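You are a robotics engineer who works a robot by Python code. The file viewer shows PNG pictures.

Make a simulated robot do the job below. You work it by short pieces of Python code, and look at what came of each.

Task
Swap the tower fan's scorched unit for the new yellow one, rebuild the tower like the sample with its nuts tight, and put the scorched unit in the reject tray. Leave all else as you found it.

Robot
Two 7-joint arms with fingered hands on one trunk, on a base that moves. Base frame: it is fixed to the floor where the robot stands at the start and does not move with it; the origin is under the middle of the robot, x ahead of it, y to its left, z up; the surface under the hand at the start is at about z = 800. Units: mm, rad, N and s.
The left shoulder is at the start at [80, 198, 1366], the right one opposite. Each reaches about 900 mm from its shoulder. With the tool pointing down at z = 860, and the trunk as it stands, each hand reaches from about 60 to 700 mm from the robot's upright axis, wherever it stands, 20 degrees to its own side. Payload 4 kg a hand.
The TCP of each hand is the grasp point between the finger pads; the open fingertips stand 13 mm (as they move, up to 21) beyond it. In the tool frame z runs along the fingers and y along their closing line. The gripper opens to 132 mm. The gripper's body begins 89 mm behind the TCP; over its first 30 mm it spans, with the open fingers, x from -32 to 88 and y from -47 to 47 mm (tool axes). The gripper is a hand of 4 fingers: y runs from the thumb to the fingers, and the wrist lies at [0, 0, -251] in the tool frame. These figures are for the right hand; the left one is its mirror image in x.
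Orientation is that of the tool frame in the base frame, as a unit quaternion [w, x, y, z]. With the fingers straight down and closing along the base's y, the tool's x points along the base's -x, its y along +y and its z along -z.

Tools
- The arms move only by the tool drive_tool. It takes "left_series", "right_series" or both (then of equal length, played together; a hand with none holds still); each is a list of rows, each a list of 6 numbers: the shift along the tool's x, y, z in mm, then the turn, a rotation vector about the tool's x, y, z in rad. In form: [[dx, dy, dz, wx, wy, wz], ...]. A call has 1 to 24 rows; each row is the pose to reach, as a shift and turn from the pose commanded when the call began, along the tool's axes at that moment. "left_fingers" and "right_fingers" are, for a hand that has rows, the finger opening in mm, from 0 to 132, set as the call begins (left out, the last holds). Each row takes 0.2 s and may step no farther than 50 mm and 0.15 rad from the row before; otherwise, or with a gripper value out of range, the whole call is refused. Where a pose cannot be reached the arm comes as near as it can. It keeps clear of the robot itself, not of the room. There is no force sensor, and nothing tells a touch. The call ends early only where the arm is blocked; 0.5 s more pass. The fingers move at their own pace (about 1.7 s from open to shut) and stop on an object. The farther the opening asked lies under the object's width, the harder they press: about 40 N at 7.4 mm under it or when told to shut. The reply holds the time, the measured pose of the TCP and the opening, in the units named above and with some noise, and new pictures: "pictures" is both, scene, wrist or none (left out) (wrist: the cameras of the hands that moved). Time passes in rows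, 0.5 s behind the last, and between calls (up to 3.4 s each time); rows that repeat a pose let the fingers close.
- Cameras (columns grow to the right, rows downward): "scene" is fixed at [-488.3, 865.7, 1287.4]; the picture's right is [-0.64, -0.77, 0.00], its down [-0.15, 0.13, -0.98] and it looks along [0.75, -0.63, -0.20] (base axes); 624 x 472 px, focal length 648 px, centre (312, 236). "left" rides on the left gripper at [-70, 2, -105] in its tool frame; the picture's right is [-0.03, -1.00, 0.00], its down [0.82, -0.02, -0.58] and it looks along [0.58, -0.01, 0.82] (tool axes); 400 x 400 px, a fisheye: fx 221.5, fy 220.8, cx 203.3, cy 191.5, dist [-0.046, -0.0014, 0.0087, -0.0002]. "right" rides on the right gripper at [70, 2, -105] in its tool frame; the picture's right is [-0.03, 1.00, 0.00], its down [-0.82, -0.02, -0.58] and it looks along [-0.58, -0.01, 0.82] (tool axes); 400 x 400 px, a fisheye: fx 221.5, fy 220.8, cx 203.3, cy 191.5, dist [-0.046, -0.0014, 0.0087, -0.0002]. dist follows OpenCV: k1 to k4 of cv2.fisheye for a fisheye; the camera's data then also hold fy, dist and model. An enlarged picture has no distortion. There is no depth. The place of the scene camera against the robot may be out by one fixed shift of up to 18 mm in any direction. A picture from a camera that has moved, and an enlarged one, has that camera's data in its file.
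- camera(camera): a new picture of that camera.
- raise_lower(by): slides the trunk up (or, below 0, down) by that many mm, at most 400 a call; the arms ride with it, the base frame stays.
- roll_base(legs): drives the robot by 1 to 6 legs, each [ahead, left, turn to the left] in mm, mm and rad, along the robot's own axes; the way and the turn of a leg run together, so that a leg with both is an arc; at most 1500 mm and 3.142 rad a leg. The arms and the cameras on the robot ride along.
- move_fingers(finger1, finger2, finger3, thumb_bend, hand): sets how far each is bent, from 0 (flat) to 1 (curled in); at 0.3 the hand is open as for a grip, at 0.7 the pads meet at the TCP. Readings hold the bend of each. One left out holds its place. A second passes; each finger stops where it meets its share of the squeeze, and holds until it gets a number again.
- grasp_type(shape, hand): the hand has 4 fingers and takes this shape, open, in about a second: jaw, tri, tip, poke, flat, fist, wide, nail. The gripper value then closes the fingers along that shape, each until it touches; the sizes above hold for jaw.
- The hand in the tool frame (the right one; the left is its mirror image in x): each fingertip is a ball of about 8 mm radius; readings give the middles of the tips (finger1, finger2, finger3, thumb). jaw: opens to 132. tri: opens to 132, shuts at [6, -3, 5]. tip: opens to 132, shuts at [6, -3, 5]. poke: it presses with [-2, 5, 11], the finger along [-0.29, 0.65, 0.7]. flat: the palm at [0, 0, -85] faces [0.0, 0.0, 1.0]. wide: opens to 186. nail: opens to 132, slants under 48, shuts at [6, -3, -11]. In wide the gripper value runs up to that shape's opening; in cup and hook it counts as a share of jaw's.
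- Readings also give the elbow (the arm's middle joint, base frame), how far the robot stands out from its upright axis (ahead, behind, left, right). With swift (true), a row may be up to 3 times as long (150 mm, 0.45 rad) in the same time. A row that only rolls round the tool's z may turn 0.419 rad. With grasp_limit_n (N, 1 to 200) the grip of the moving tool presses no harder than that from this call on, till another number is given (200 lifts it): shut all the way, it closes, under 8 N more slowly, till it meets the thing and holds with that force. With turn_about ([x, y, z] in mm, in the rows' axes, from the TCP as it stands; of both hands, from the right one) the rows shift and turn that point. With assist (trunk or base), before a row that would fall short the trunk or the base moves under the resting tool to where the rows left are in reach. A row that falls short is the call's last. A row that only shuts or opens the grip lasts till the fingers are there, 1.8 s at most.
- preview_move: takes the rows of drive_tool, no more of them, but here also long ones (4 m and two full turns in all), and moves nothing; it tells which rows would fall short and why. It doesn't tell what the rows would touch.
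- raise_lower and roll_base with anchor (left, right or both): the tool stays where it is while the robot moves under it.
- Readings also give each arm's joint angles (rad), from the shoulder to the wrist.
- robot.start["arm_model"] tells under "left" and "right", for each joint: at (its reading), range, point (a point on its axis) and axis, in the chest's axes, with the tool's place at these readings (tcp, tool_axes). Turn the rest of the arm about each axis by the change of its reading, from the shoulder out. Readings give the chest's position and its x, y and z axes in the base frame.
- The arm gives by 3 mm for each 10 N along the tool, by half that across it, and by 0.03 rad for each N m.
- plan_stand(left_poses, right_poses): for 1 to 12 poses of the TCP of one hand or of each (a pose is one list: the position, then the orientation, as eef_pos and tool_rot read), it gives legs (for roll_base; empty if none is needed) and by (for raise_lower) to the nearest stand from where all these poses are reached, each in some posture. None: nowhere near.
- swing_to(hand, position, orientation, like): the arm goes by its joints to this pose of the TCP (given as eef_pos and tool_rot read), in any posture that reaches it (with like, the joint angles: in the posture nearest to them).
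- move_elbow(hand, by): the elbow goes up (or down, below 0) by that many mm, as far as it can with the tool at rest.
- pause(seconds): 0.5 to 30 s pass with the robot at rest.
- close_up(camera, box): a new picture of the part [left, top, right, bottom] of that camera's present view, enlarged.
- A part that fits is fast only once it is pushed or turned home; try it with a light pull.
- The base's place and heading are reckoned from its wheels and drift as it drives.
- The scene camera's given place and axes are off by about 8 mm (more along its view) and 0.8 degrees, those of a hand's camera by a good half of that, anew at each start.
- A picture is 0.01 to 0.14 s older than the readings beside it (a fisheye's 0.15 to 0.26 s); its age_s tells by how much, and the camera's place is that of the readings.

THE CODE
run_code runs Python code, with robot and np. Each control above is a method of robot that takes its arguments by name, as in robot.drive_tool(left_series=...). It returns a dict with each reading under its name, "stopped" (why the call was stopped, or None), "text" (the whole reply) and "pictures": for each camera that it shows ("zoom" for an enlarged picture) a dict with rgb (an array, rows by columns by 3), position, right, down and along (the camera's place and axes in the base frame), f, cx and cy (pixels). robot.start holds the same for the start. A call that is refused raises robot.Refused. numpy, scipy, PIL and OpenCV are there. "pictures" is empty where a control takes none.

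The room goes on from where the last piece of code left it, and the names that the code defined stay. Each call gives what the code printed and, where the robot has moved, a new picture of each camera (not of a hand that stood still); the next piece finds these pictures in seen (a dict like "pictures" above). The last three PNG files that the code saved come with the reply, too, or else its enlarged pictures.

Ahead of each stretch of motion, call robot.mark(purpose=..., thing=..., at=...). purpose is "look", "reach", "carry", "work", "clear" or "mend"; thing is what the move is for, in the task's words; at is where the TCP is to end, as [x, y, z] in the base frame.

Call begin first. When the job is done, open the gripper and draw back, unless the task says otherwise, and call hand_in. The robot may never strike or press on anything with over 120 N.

Request:
begin()

```text
The code runs in /workdir/runs/start0.
clock: 0.0
left_eef_pos: [539.5, 343.5, 986.2]
left_tool_rot: [0.001, 0.0, 1.0, -0.001]
left_grip_width: 131.7
left_shape: jaw
left_bend: [0.3, 0.3, 0.3, 0.3]
left_fingertips: [[-17.9, 74.1, 4.6], [17.9, 73.6, 5.3], [18.8, -73.3, 4.9], [-18.4, -74.3, 4.6]]
left_joint angles: [0.305, 0.028, 1.241, 0.606, 0.904, -2.391, 2.168]
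left_elbow: [246.5, 251.9, 1179.6]
right_eef_pos: [627.6, -93.2, 986.4]
right_tool_rot: [-0.001, -0.001, 1.0, 0.0]
right_grip_width: 131.9
right_shape: jaw
right_bend: [0.3, 0.3, 0.3, 0.3]
right_fingertips: [[17.8, 73.3, 5.1], [-17.8, 74.3, 5.1], [-18.1, -73.7, 4.7], [17.7, -73.9, 5.6]]
right_joint angles: [-0.187, 0.714, 0.134, 1.122, 2.091, 2.585, 0.707]
right_elbow: [337.0, -147.0, 1154.3]
trunk travel left (down, up): [-775.0, 65.0]
robot x, y, heading: [0.1, 0.9, -0.0]
stands out: [690.0, 275.0, 426.0, 276.0]
chest position: [4.6, 0.6, 1366.1]
chest axes: [[1.0, 0.0, -0.0031], [0.0, 1.0, -0.0007], [0.0031, 0.0007, 1.0]]
at 0 s; pictures: scene, right, left
```

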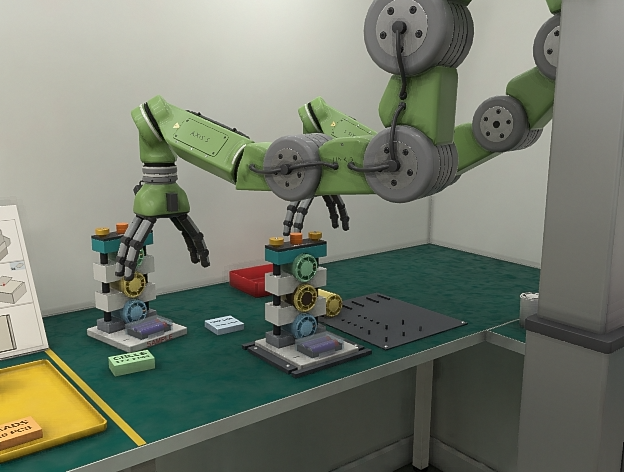

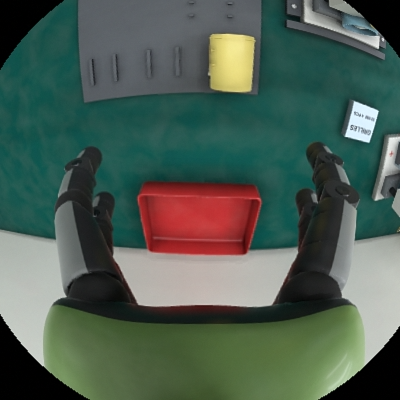

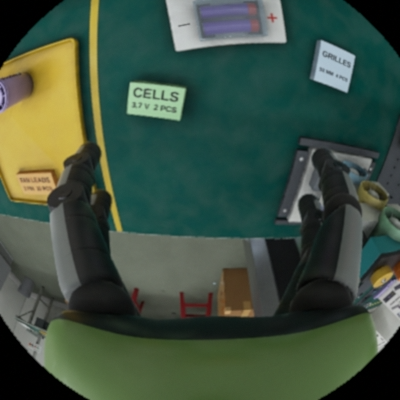

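```python
import numpy as np, json
from PIL import Image
print(robot.start.keys())
for k,v in robot.start['pictures'].items():
    print(k,{a:b for a,b in v.items() if a!='rgb'})
print(robot.start['arm_model'])
r=robot.close_up(camera='scene',box=[230,215,390,385])
z1=r['pictures']['zoom']; Image.fromarray(z1['rgb']).save('z1.png'); print({a:b for a,b in z1.items() if a!='rgb'}, z1['rgb'].shape)
r=robot.close_up(camera='scene',box=[70,210,210,360])
z2=r['pictures']['zoom']; Image.fromarray(z2['rgb']).save('z2.png')
r=robot.close_up(camera='scene',box=[0,190,130,370])
z3=r['pictures']['zoom']; Image.fromarray(z3['rgb']).save('z3.png')
```

```text
dict_keys(['stopped', 'text', 'clock', 'left_eef_pos', 'left_tool_rot', 'left_grip_width', 'left_shape', 'left_bend', 'left_fingertips', 'left_joint angles', 'left_elbow', 'right_eef_pos', 'right_tool_rot', 'right_grip_width', 'right_shape', 'right_bend', 'right_fingertips', 'right_joint angles', 'right_elbow', 'trunk travel left (down, up)', 'robot x, y, heading', 'stands out', 'chest position', 'chest axes', 'pictures', 'arm_model'])
scene {'position': array([-488.3,  865.7, 1287.4]), 'right': array([-0.6416, -0.767 ,  0.    ]), 'down': array([-0.1543,  0.1291, -0.9796]), 'along': array([ 0.7513, -0.6285, -0.2011]), 'f': 648.4, 'cx': 312.0, 'cy': 236.0, 'age_s': 0.044}
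right {'position': array([ 561.4,  -90.4, 1089.9]), 'right': array([2.530e-02, 9.997e-01, 7.000e-04]), 'down': array([ 0.8165, -0.021 ,  0.5769]), 'along': array([ 0.5768, -0.014 , -0.8168]), 'f': 221.5, 'cx': 203.3, 'cy': 191.5, 'fy': 220.8, 'dist': array([-0.046 , -0.0014,  0.0087, -0.0002]), 'model': 'fisheye', 'age_s': 0.227}
left {'position': array([ 607.7,  343.6, 1091.5]), 'right': array([ 2.430e-02, -9.997e-01,  1.000e-04]), 'down': array([-0.8166, -0.0198,  0.5769]), 'along': array([-0.5767, -0.0141, -0.8168]), 'f': 221.5, 'cx': 203.3, 'cy': 191.5, 'fy': 220.8, 'dist': array([-0.046 , -0.0014,  0.0087, -0.0002]), 'model': 'fisheye', 'age_s': 0.235}
{'left': {'at': [0.30613, 0.02827, 1.24145, 0.60633, 0.90356, -2.39075, 2.1677], 'range': [[-1.8675, 1.8675], [-1.15192, 2.16421], [-0.45379, 1.65806], [0.03491, 2.56563], [-2.86234, 2.86234], [-2.86234, 2.86234], [-3.00197, 3.00197]], 'point': [[75.5, 196.5, 100.6], [75.8, 196.6, 0.5], [80.8, 198.1, -167.3], [244.0, 249.7, -182.2], [343.1, 281.0, -186.9], [531.6, 340.6, -123.9], [532.0, 340.7, -193.9]], 'axis': [[-0.0031, -0.0007, 1.0], [0.3014, -0.9535, 0.0003], [0.3014, -0.9535, 0.0003], [0.3014, -0.9535, 0.0003], [-0.9085, -0.2873, -0.3036], [-0.4898, -0.7167, 0.4964], [-0.0057, -0.0013, 1.0]], 'slides': [False, False, False, False, False, False, False], 'tcp': [533.0, 341.0, -375.2], 'tool_axes': [[-1.0, 0.0003, -0.0057], [0.0003, 1.0, 0.0013], [0.0057, 0.0013, -1.0]]}, 'right': {'at': [-0.18675, 0.71314, 0.13404, 1.12242, 2.09021, 2.58448, 0.70633], 'range': [[-1.8675, 1.8675], [-1.15192, 2.16421], [-0.45379, 1.65806], [0.03491, 2.56563], [-2.86234, 2.86234], [-2.86234, 2.86234], [-3.00197, 3.00197]], 'point': [[75.5, -198.6, 100.3], [75.8, -198.5, 0.2], [184.1, -178.0, -126.4], [331.5, -150.1, -210.2], [433.6,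 -130.8, -205.1], [621.3, -95.4, -123.9], [621.6, -95.3, -193.9]], 'axis': [[0.0031, 0.0007, -1.0], [0.1857, -0.9826, -0.0001], [0.1857, -0.9826, -0.0001], [0.1857, -0.9826, -0.0001], [0.9043, 0.1709, 0.3912], [0.6614, 0.5625, -0.4961], [0.0052, 0.0011, -1.0]], 'slides': [False, False, False, False, False, False, False], 'tcp': [622.6, -95.1, -375.3], 'tool_axes': [[-1.0, 0.0, -0.0052], [0.0, 1.0, 0.0011], [0.0052, 0.0011, -1.0]]}}
{'position': array([-488.3,  865.7, 1287.4]), 'right': array([-0.6416, -0.767 ,  0.    ]), 'down': array([-0.1543,  0.1291, -0.9796]), 'along': array([ 0.7513, -0.6285, -0.2011]), 'f': 1800.3, 'cx': 317.6, 'cy': 58.3, 'age_s': 0.044} (472, 624, 3)
at 0 s; pictures: z1.png, z2.png, z3.png
```

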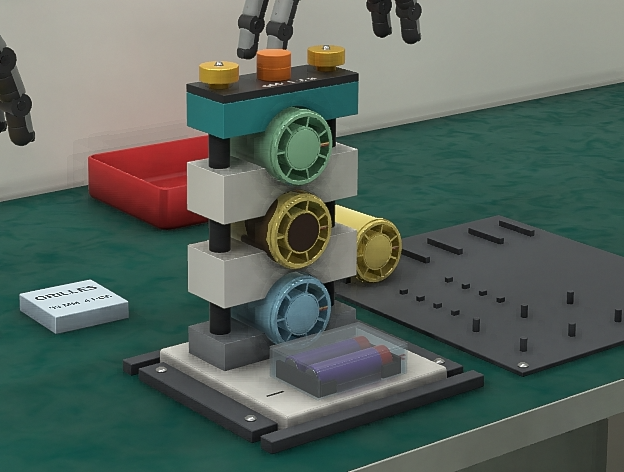

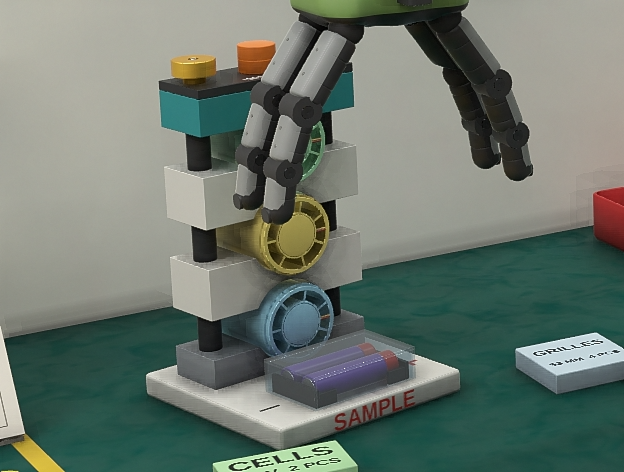

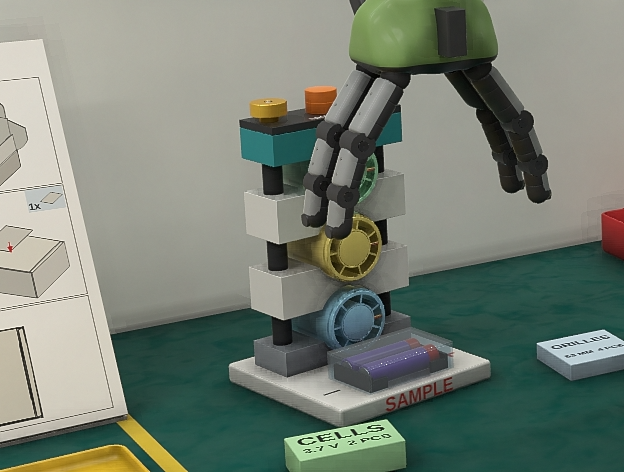

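```python
def zoom(cam,box,name):
    r=robot.close_up(camera=cam,box=box)
    z=r['pictures']['zoom']; Image.fromarray(z['rgb']).save(name+'.png'); return z
za=zoom('scene',[255,222,345,290],'za')
zb=zoom('scene',[255,270,355,345],'zb')
zc=zoom('scene',[315,275,475,360],'zc')
```

```text
at 0 s; pictures: za.png, zb.png, zc.png
```

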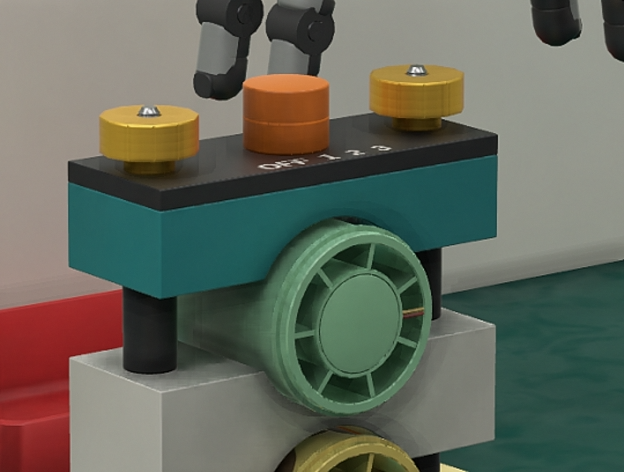

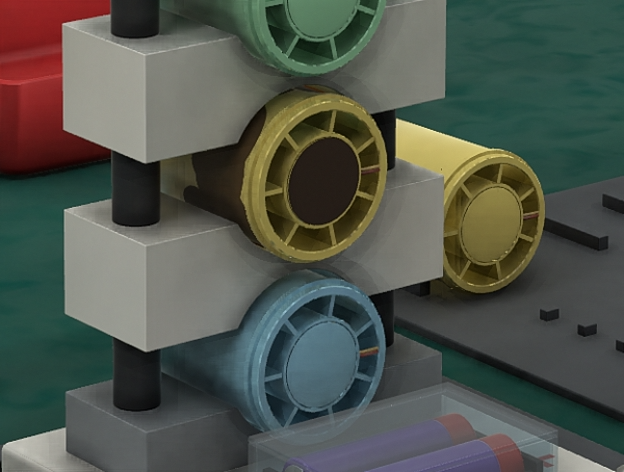

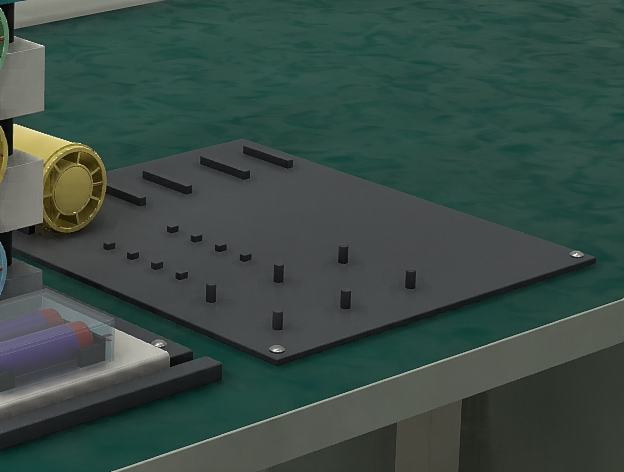

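```python
zd=zoom('right',[60,0,290,130],'zd')
ze=zoom('left',[260,120,400,310],'ze')
zf=zoom('scene',[80,215,170,285],'zf')
```

```text
at 0 s; pictures: zd.png, ze.png, zf.png
```

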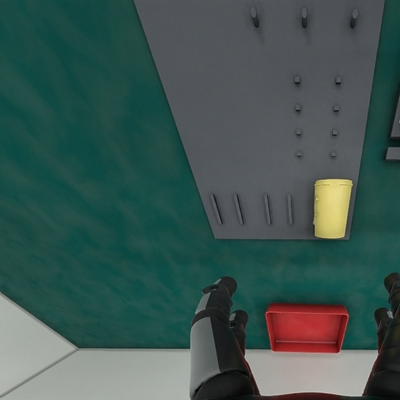

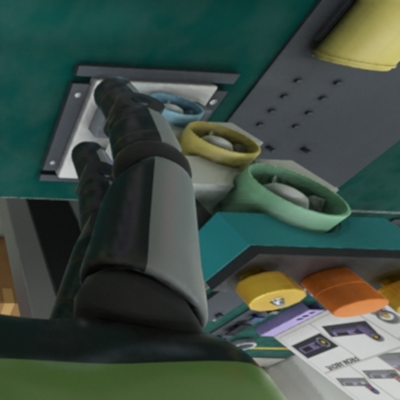

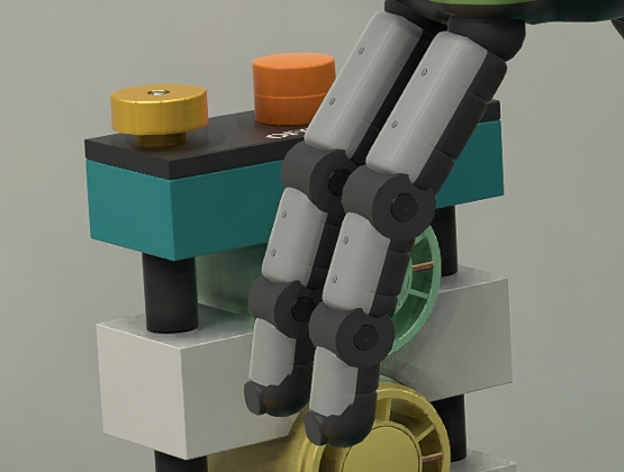

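```python
import cv2
from scipy.spatial.transform import Rotation as Rot
def ray(p,u,v):
    if p.get('model')=='fisheye':
        K=np.array([[p['f'],0,p['cx']],[0,p['fy'],p['cy']],[0,0,1]])
        xd=(u-p['cx'])/p['f']; yd=(v-p['cy'])/p['fy']; td=np.hypot(xd,yd); k=p['dist']; t=td
        for _ in range(20):
            f=t*(1+k[0]*t**2+k[1]*t**4+k[2]*t**6+k[3]*t**8)-td
            df=1+3*k[0]*t**2+5*k[1]*t**4+7*k[2]*t**6+9*k[3]*t**8
            t-=f/df
        s=np.sin(t)/max(td,1e-9)
        d=xd*s*np.array(p['right'])+yd*s*np.array(p['down'])+np.cos(t)*np.array(p['along'])
    else:
        d=(u-p['cx'])/p['f']*np.array(p['right'])+(v-p['cy'])/p.get('fy',p['f'])*np.array(p['down'])+np.array(p['along'])
    return np.array(p['position'],float), d/np.linalg.norm(d)
def proj(p,X):
    d=np.array(X,float)-p['position']; x,y,z=d@p['right'],d@p['down'],d@p['along']
    if p.get('model')=='fisheye':
        r=np.hypot(x,y); t=np.arctan2(r,z); k=p['dist']; td=t*(1+k[0]*t**2+k[1]*t**4+k[2]*t**6+k[3]*t**8)
        return np.array([p['cx']+p['f']*td*x/max(r,1e-9),p['cy']+p['fy']*td*y/max(r,1e-9)])
    return np.array([p['cx']+p['f']*x/z,p['cy']+p.get('fy',p['f'])*y/z])
def onz(p,u,v,z):
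    o,d=ray(p,u,v); return o+d*(z-o[2])/d[2]
def onax(p,u,v,ax,val):
    o,d=ray(p,u,v); return o+d*(val-o[ax])/d[ax]
def tri(obs):
    A=np.zeros((3,3));b=np.zeros(3);R=[]
    for p,u,v in obs:
        o,d=ray(p,u,v);M=np.eye(3)-np.outer(d,d);A+=M;b+=M@o;R.append((o,M))
    X=np.linalg.solve(A,b); return X,[round(float(np.linalg.norm(M@(X-o))),1) for o,M in R]
np.set_printoptions(precision=1,suppress=True,linewidth=160)
def meta(z): return {a:b for a,b in z.items() if a!='rgb'}
S=robot.start['pictures']['scene']
print('work base corners', [onz(z1,*uv,800) for uv in [(265,451),(484,385),(123,374)]])
print('mat', [onz(zc,*uv,803) for uv in [(277,362),(597,259),(241,140)]])
print('mat by right',[onz(zd,*uv,803) for uv in [(215,239),(350,240)]])
print('sample', [onz(z2,*uv,800) for uv in [(146,394),(283,448),(460,387)]])
zg=zoom('scene',[88,222,136,258],'zg')
zh=zoom('scene',[262,226,330,262],'zh')
zi=zoom('right',[270,0,400,130],'zi')
```

```text
work base corners [array([377. , 186.6, 800. ]), array([365.9,  -3.9, 800. ]), array([549. , 182.1, 800. ])]
mat [array([357.1, -34.8, 803. ]), array([ 349.4, -291.4,  803. ]), array([ 648.6, -305.3,  803. ])]
mat by right [array([ 603.8, -262.1,  803. ]), array([611.6, -17.7, 803. ])]
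sample [array([831. , 389.6, 800. ]), array([679.3, 360.1, 800. ]), array([706.1, 218.8, 800. ])]
at 0 s; pictures: zg.png, zh.png, zi.png
```

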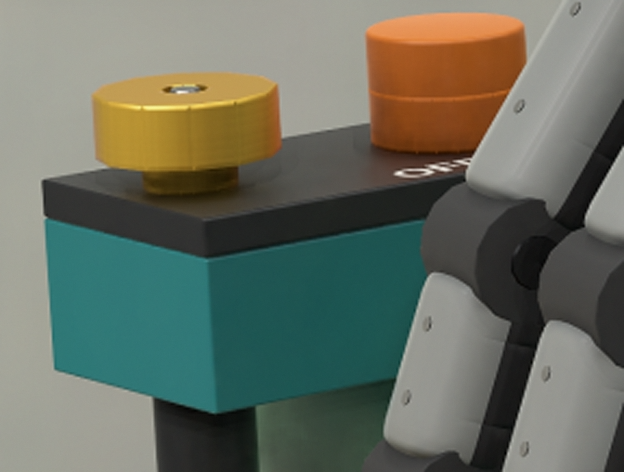

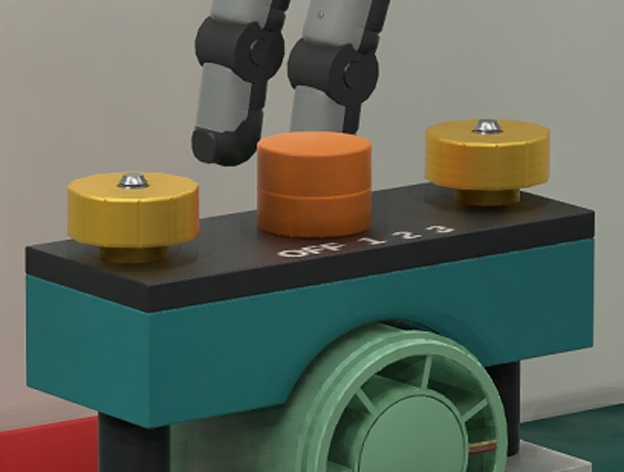

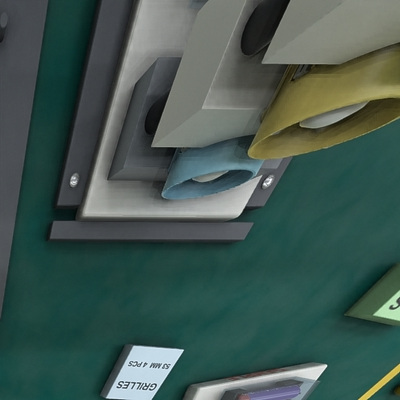

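```python
from PIL import ImageDraw
def Rq(q): return Rot.from_quat([q[1],q[2],q[3],q[0]]).as_matrix()
def tips(st,h):
    R=Rq(st[h+'_tool_rot']);p=np.array(st[h+'_eef_pos']); return [p+R@np.array(t) for t in st[h+'_fingertips']]
def show(z,name,pts=(),s=2,grid=50,lines=(),crop=None):
    im=Image.fromarray(z['rgb'])
    x0=y0=0
    if crop: im=im.crop(crop); x0,y0=crop[:2]
    im=im.resize((int(im.width*s),int(im.height*s)),Image.BICUBIC); d=ImageDraw.Draw(im)
    T=lambda u,v:((u-x0+.5)*s-.5,(v-y0+.5)*s-.5)
    if grid:
        for u in range(0,700,grid):
            a,_=T(u,0); d.line([(a,0),(a,8)],fill=(255,255,0)); d.text((a+2,8),str(u),fill=(255,255,0))
            _,b=T(0,u); d.line([(0,b),(8,b)],fill=(255,255,0)); d.text((10,b-4),str(u),fill=(255,255,0))
    for X in pts:
        u,v=T(*proj(z,X)); d.line([(u-4,v),(u+4,v)],fill=(255,0,255)); d.line([(u,v-4),(u,v+4)],fill=(255,0,255))
    for L in lines:
        d.line([T(*proj(z,X)) for X in L],fill=(255,0,255))
    im.save(name+'.png')
st0=robot.start
tp=tips(st0,'left')+tips(st0,'right')
t1=robot.close_up(camera='scene',box=[110,215,220,298])['pictures']['zoom']
t2=robot.close_up(camera='scene',box=[265,185,369,263])['pictures']['zoom']
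show(t1,'t1',tp);show(t2,'t2',tp)
t3=robot.close_up(camera='right',box=[130,0,270,80])['pictures']['zoom']
show(t3,'t3',s=2.5)
print(np.array(tp))
```

```text
[[ 557.4  417.6  981.5]
 [ 521.6  417.1  980.7]
 [ 520.7  270.2  981.4]
 [ 557.9  269.2  981.8]
 [ 609.6  -19.9  981.3]
 [ 645.2  -18.9  981.3]
 [ 645.8 -166.9  981.7]
 [ 610.  -167.1  980.8]]
at 0 s; pictures: t1.png, t2.png, t3.png
```

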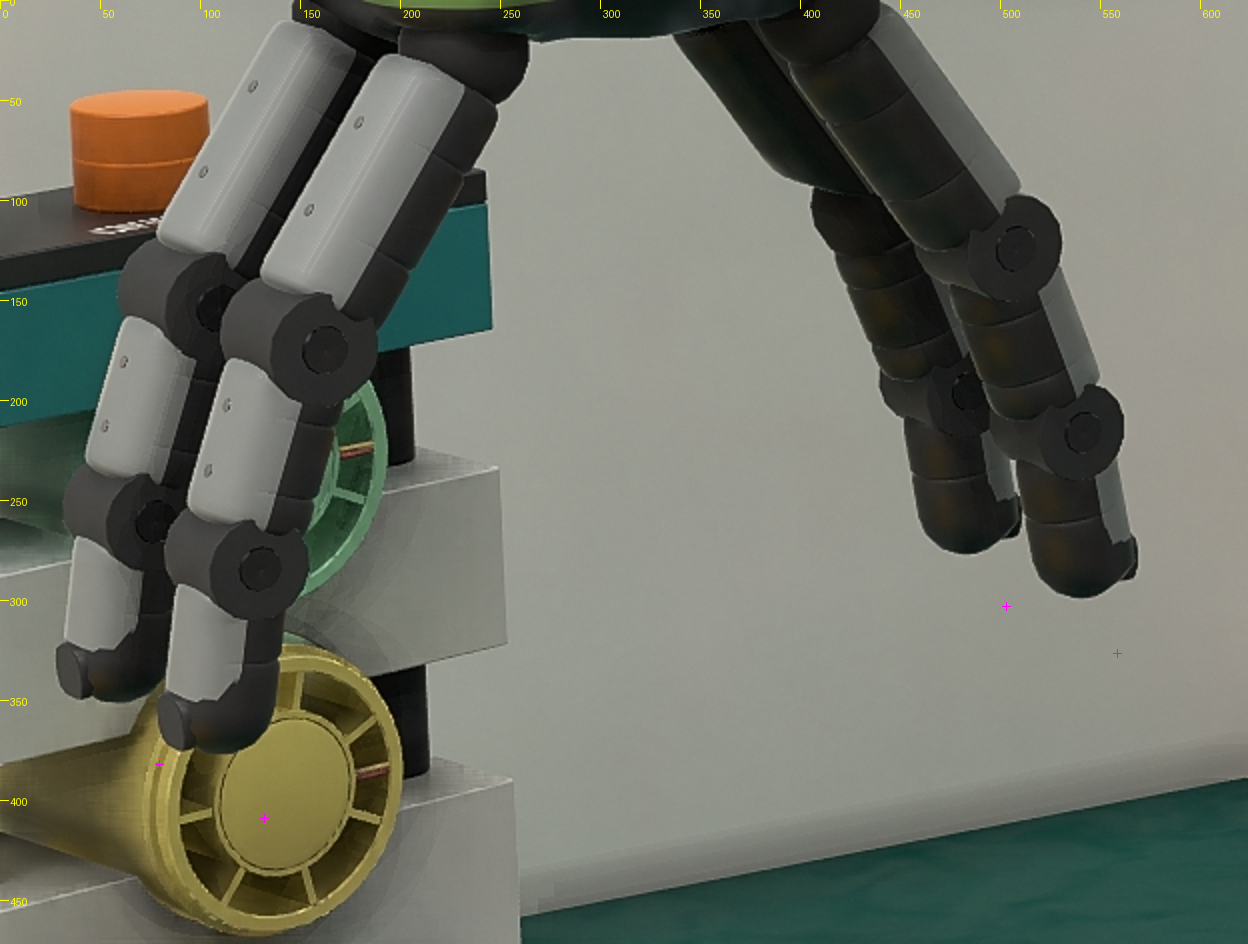

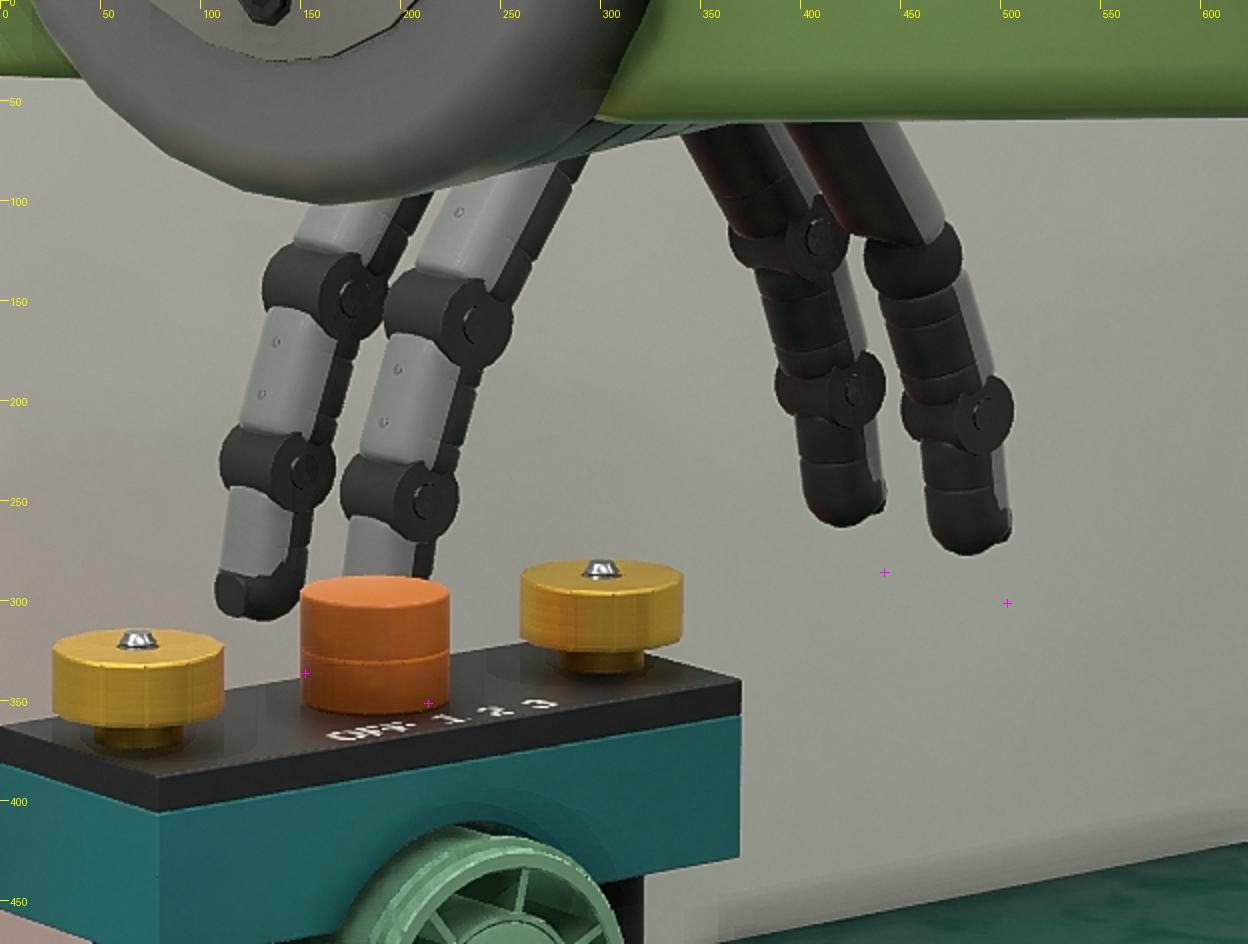

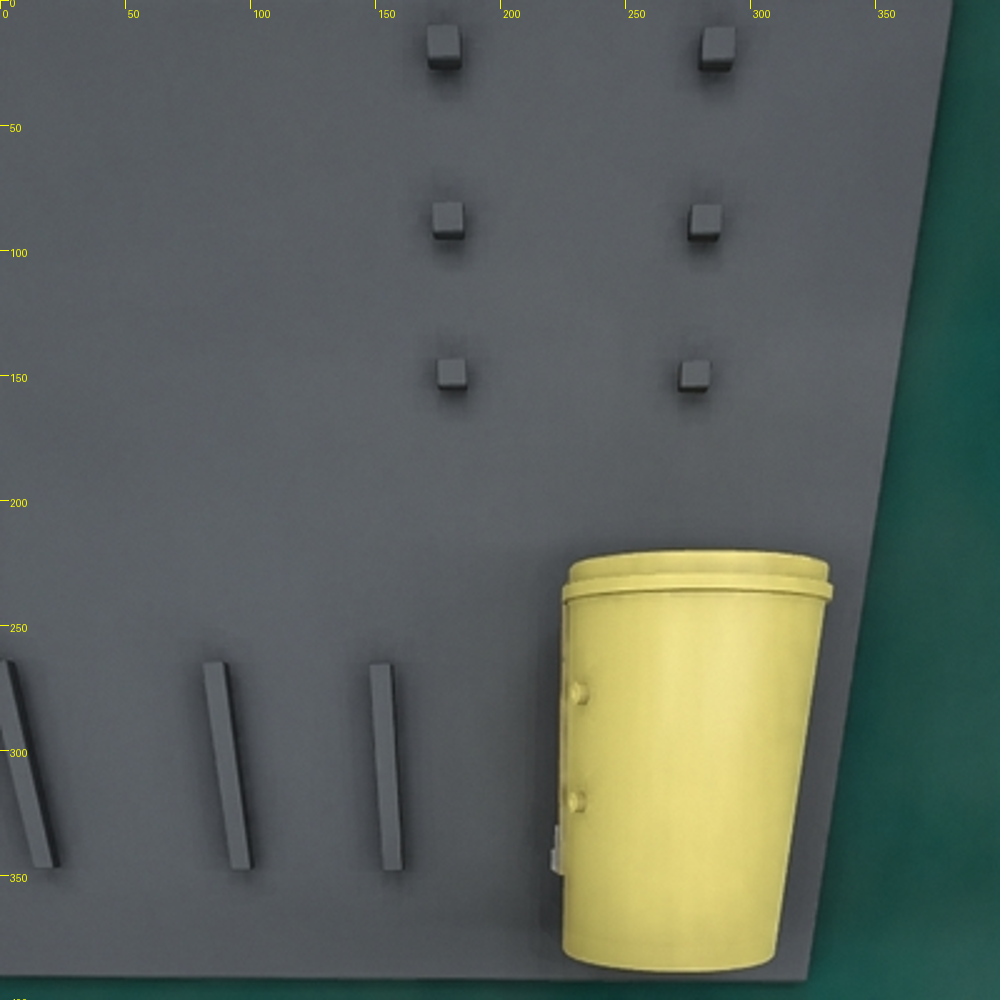

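```python
def show(z,name,pts=(),s=2,grid=0,lines=(),crop=None,gain=1.0):
    a=z['rgb']
    if gain!=1.0: a=(255*(a/255.)**(1/gain)).astype(np.uint8)
    im=Image.fromarray(a)
    x0=y0=0
    if crop: im=im.crop(crop); x0,y0=crop[:2]
    im=im.resize((int(im.width*s),int(im.height*s)),Image.BICUBIC); d=ImageDraw.Draw(im)
    T=lambda u,v:((u-x0)*s,(v-y0)*s)
    for X in pts:
        u,v=T(*proj(z,X)); d.line([(u-4,v),(u+4,v)],fill=(255,0,255)); d.line([(u,v-4),(u,v+4)],fill=(255,0,255))
    for L in lines:
        d.line([T(*proj(z,X)) for X in L],fill=(255,0,255))
    im.save(name+'.png')
def cu(cam,box): return robot.close_up(camera=cam,box=box)['pictures']['zoom']
m1=cu('scene',[322,286,426,364]); show(m1,'m1',gain=1.5)
m2=cu('right',[100,-60,300,110]) if False else cu('right',[90,0,280,110]); show(m2,'m2',s=2.5,gain=1.5)
m3=cu('scene',[200,260,304,338]); show(m3,'m3',gain=1.2)
```

```text
at 0 s; pictures: m1.png, m2.png, m3.png
```

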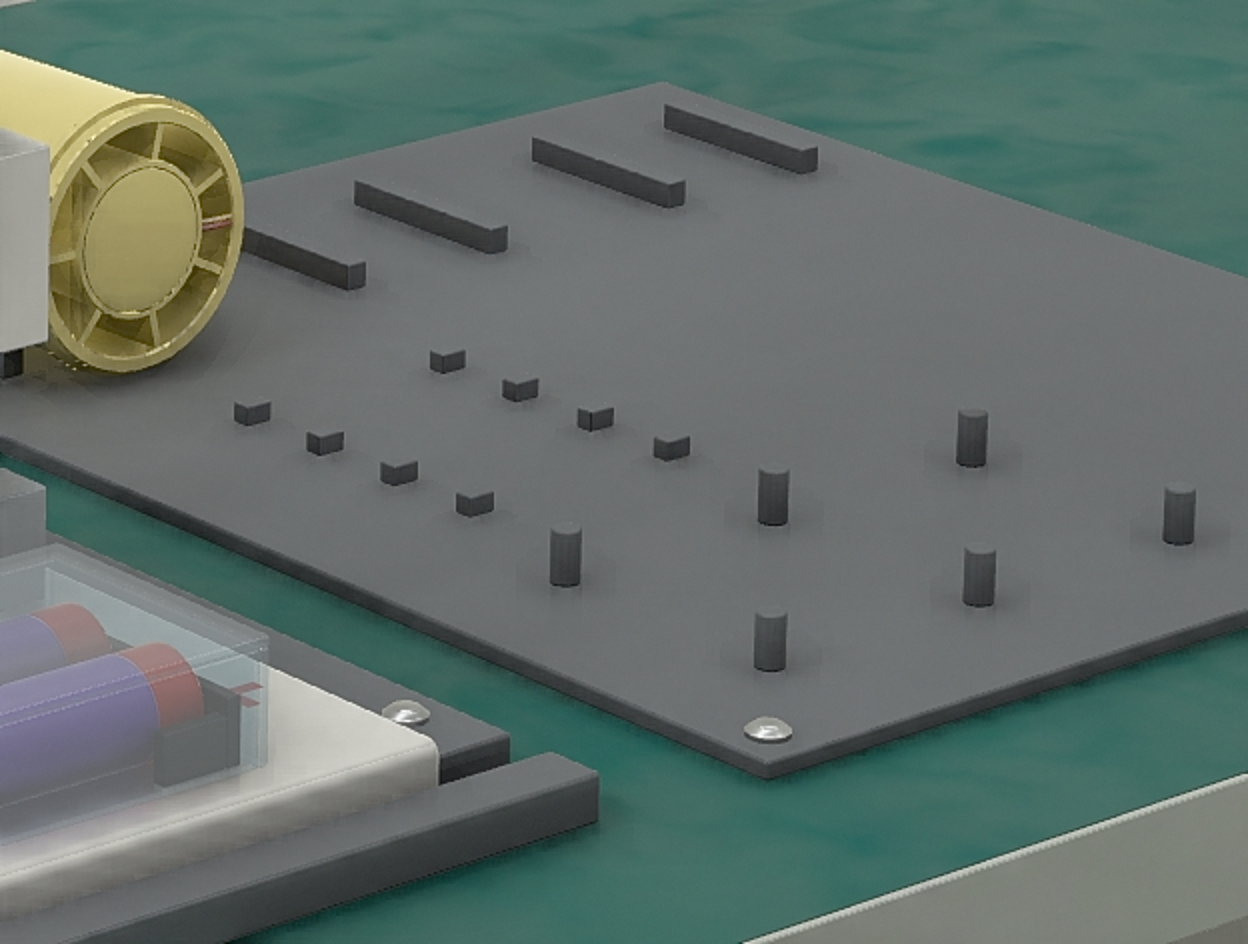

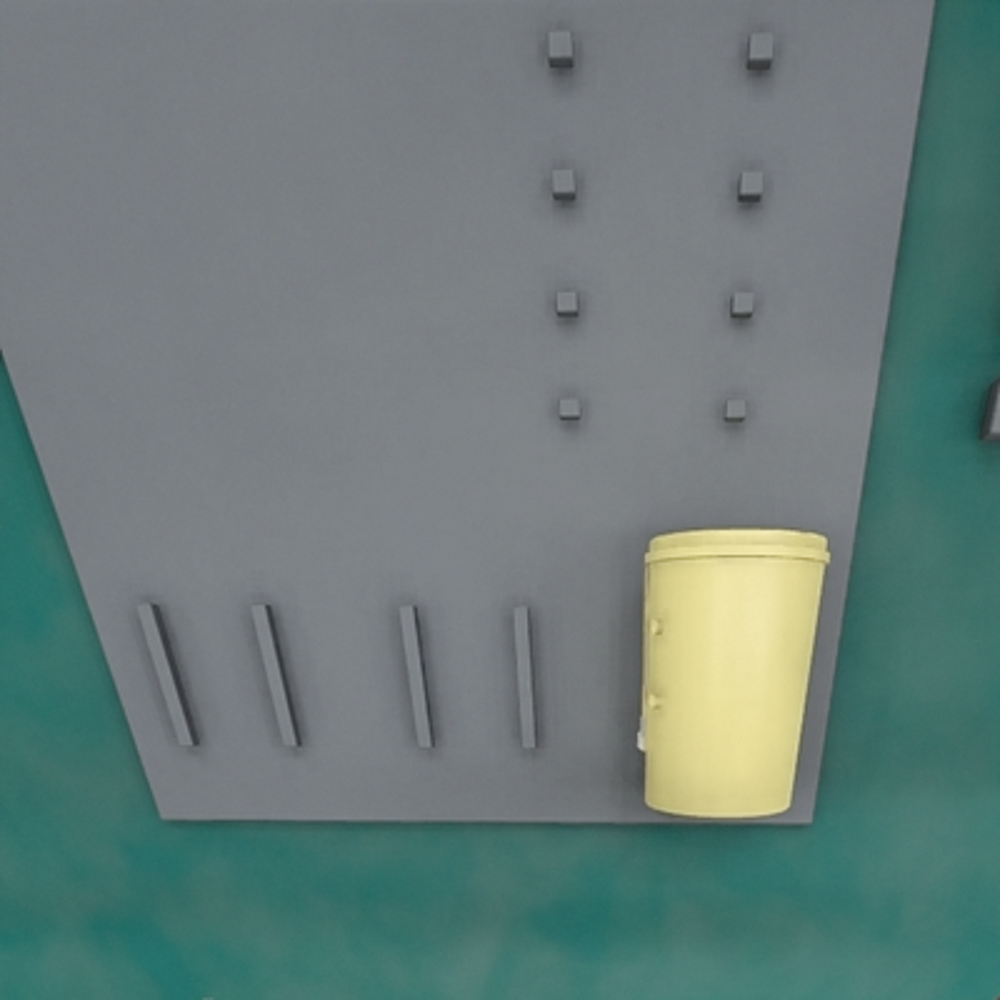

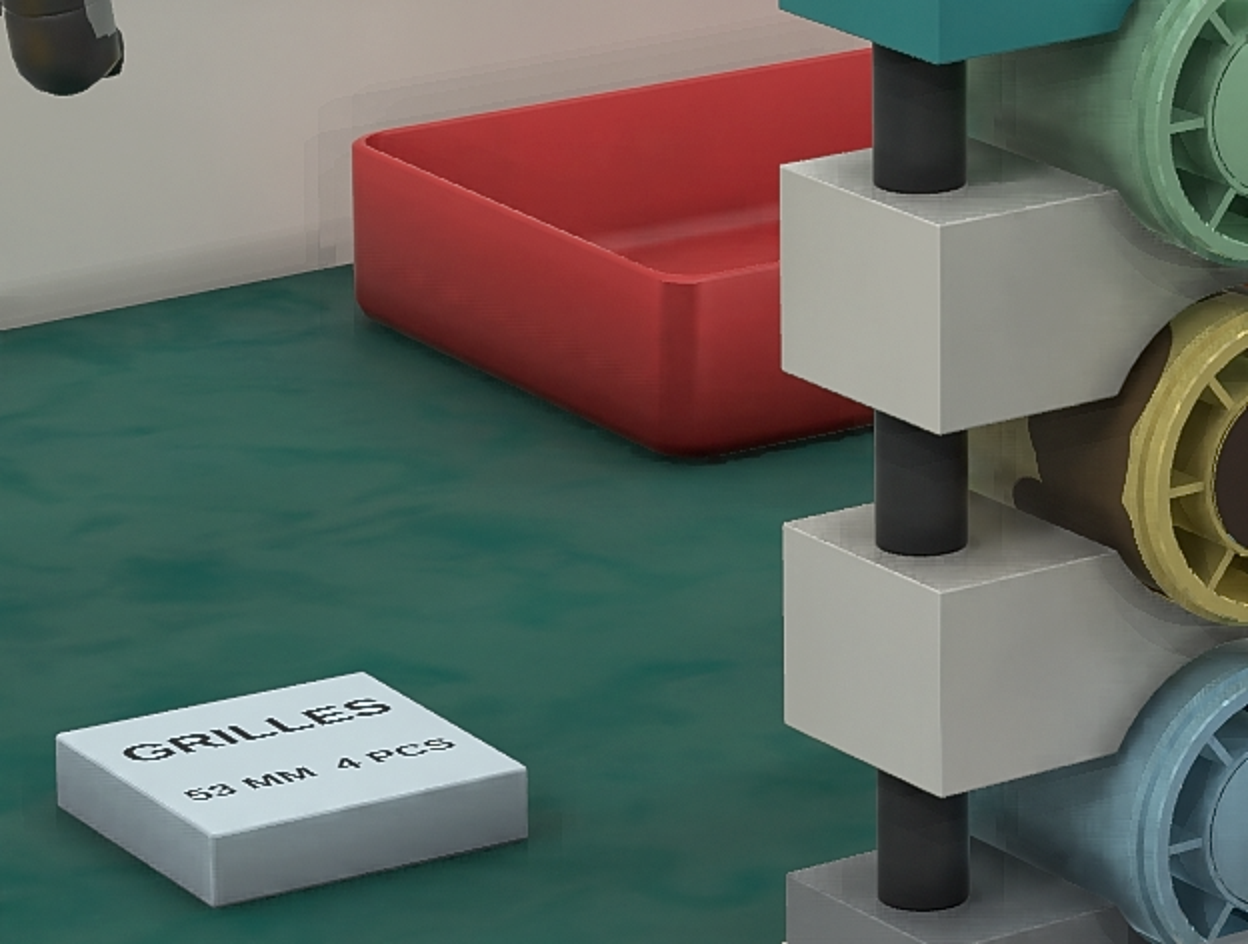

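```python
m4=cu('right',[280,0,400,150]); show(m4,'m4',s=2.5,gain=1.3)
m5=cu('right',[125,160,275,270]); show(m5,'m5',s=2.5,gain=1.3)
m6=cu('left',[265,125,385,240]); show(m6,'m6',s=2.5,gain=1.3)
```

```text
at 0 s; pictures: m4.png, m5.png, m6.png
```

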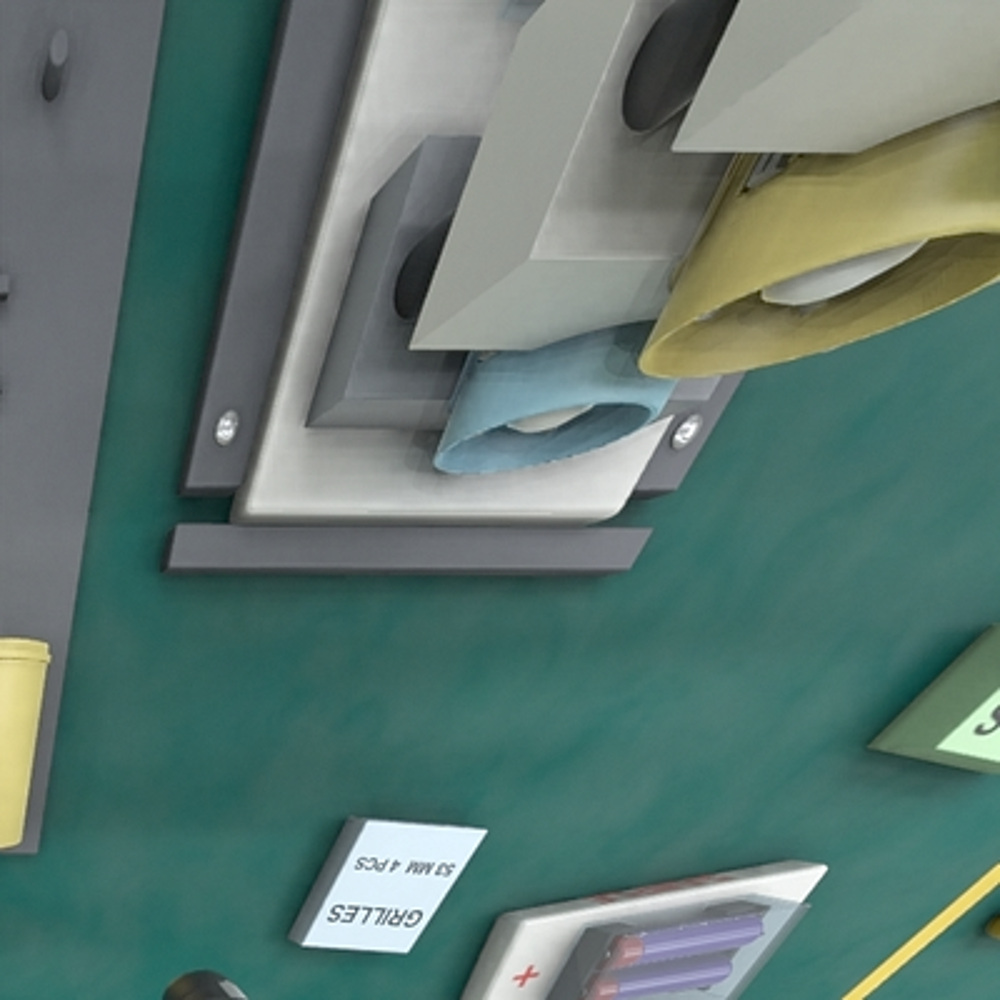

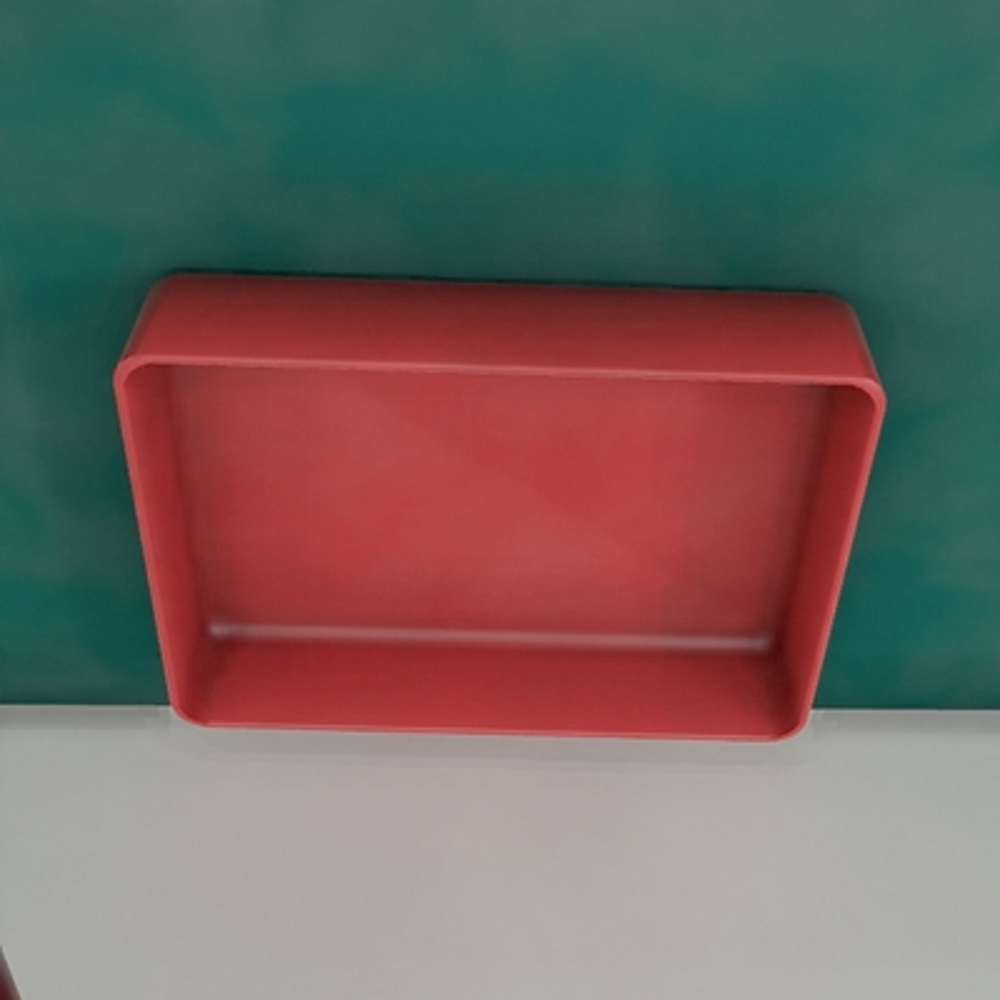

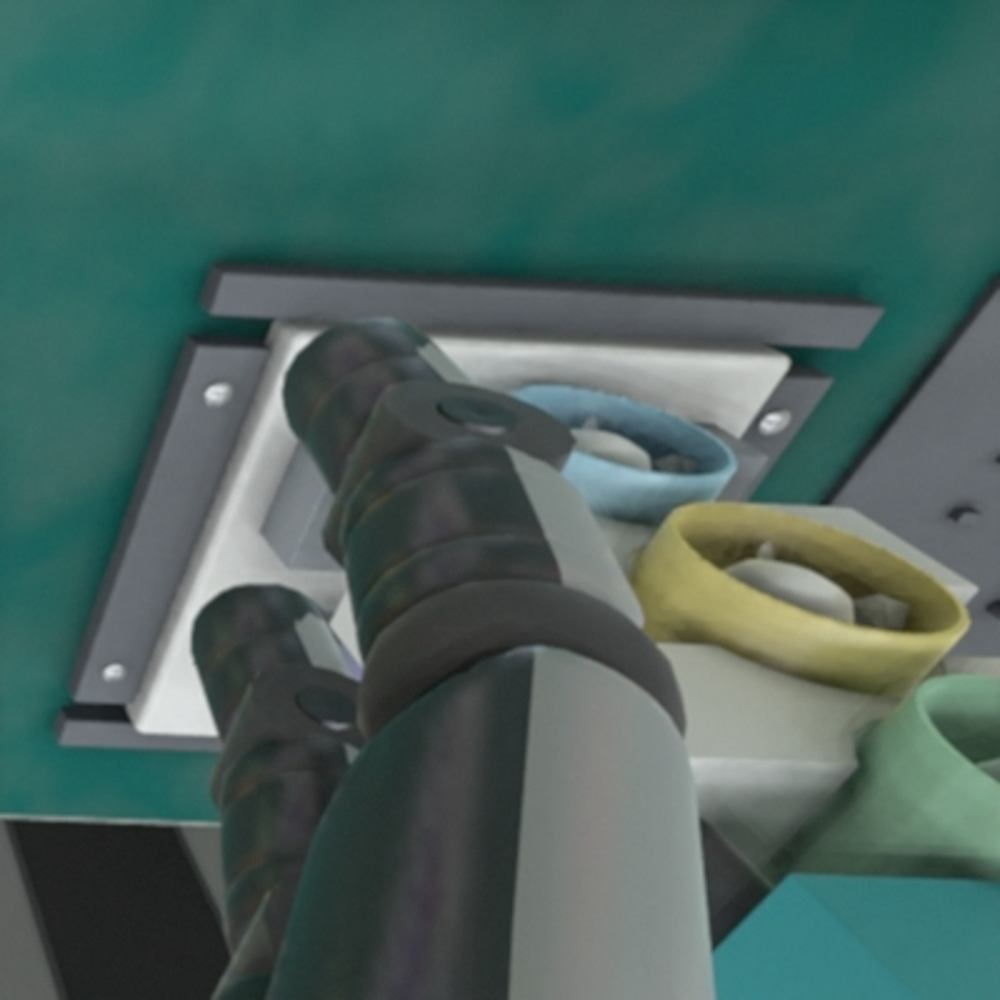

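```python
m7=cu('scene',[238,300,378,400]); show(m7,'m7',gain=1.3)
m8=cu('scene',[82,300,196,386]); show(m8,'m8',gain=1.2)
m9=cu('left',[120,0,360,130]); show(m9,'m9',s=2.5,gain=1.1)
```

```text
at 0 s; pictures: m7.png, m8.png, m9.png
```

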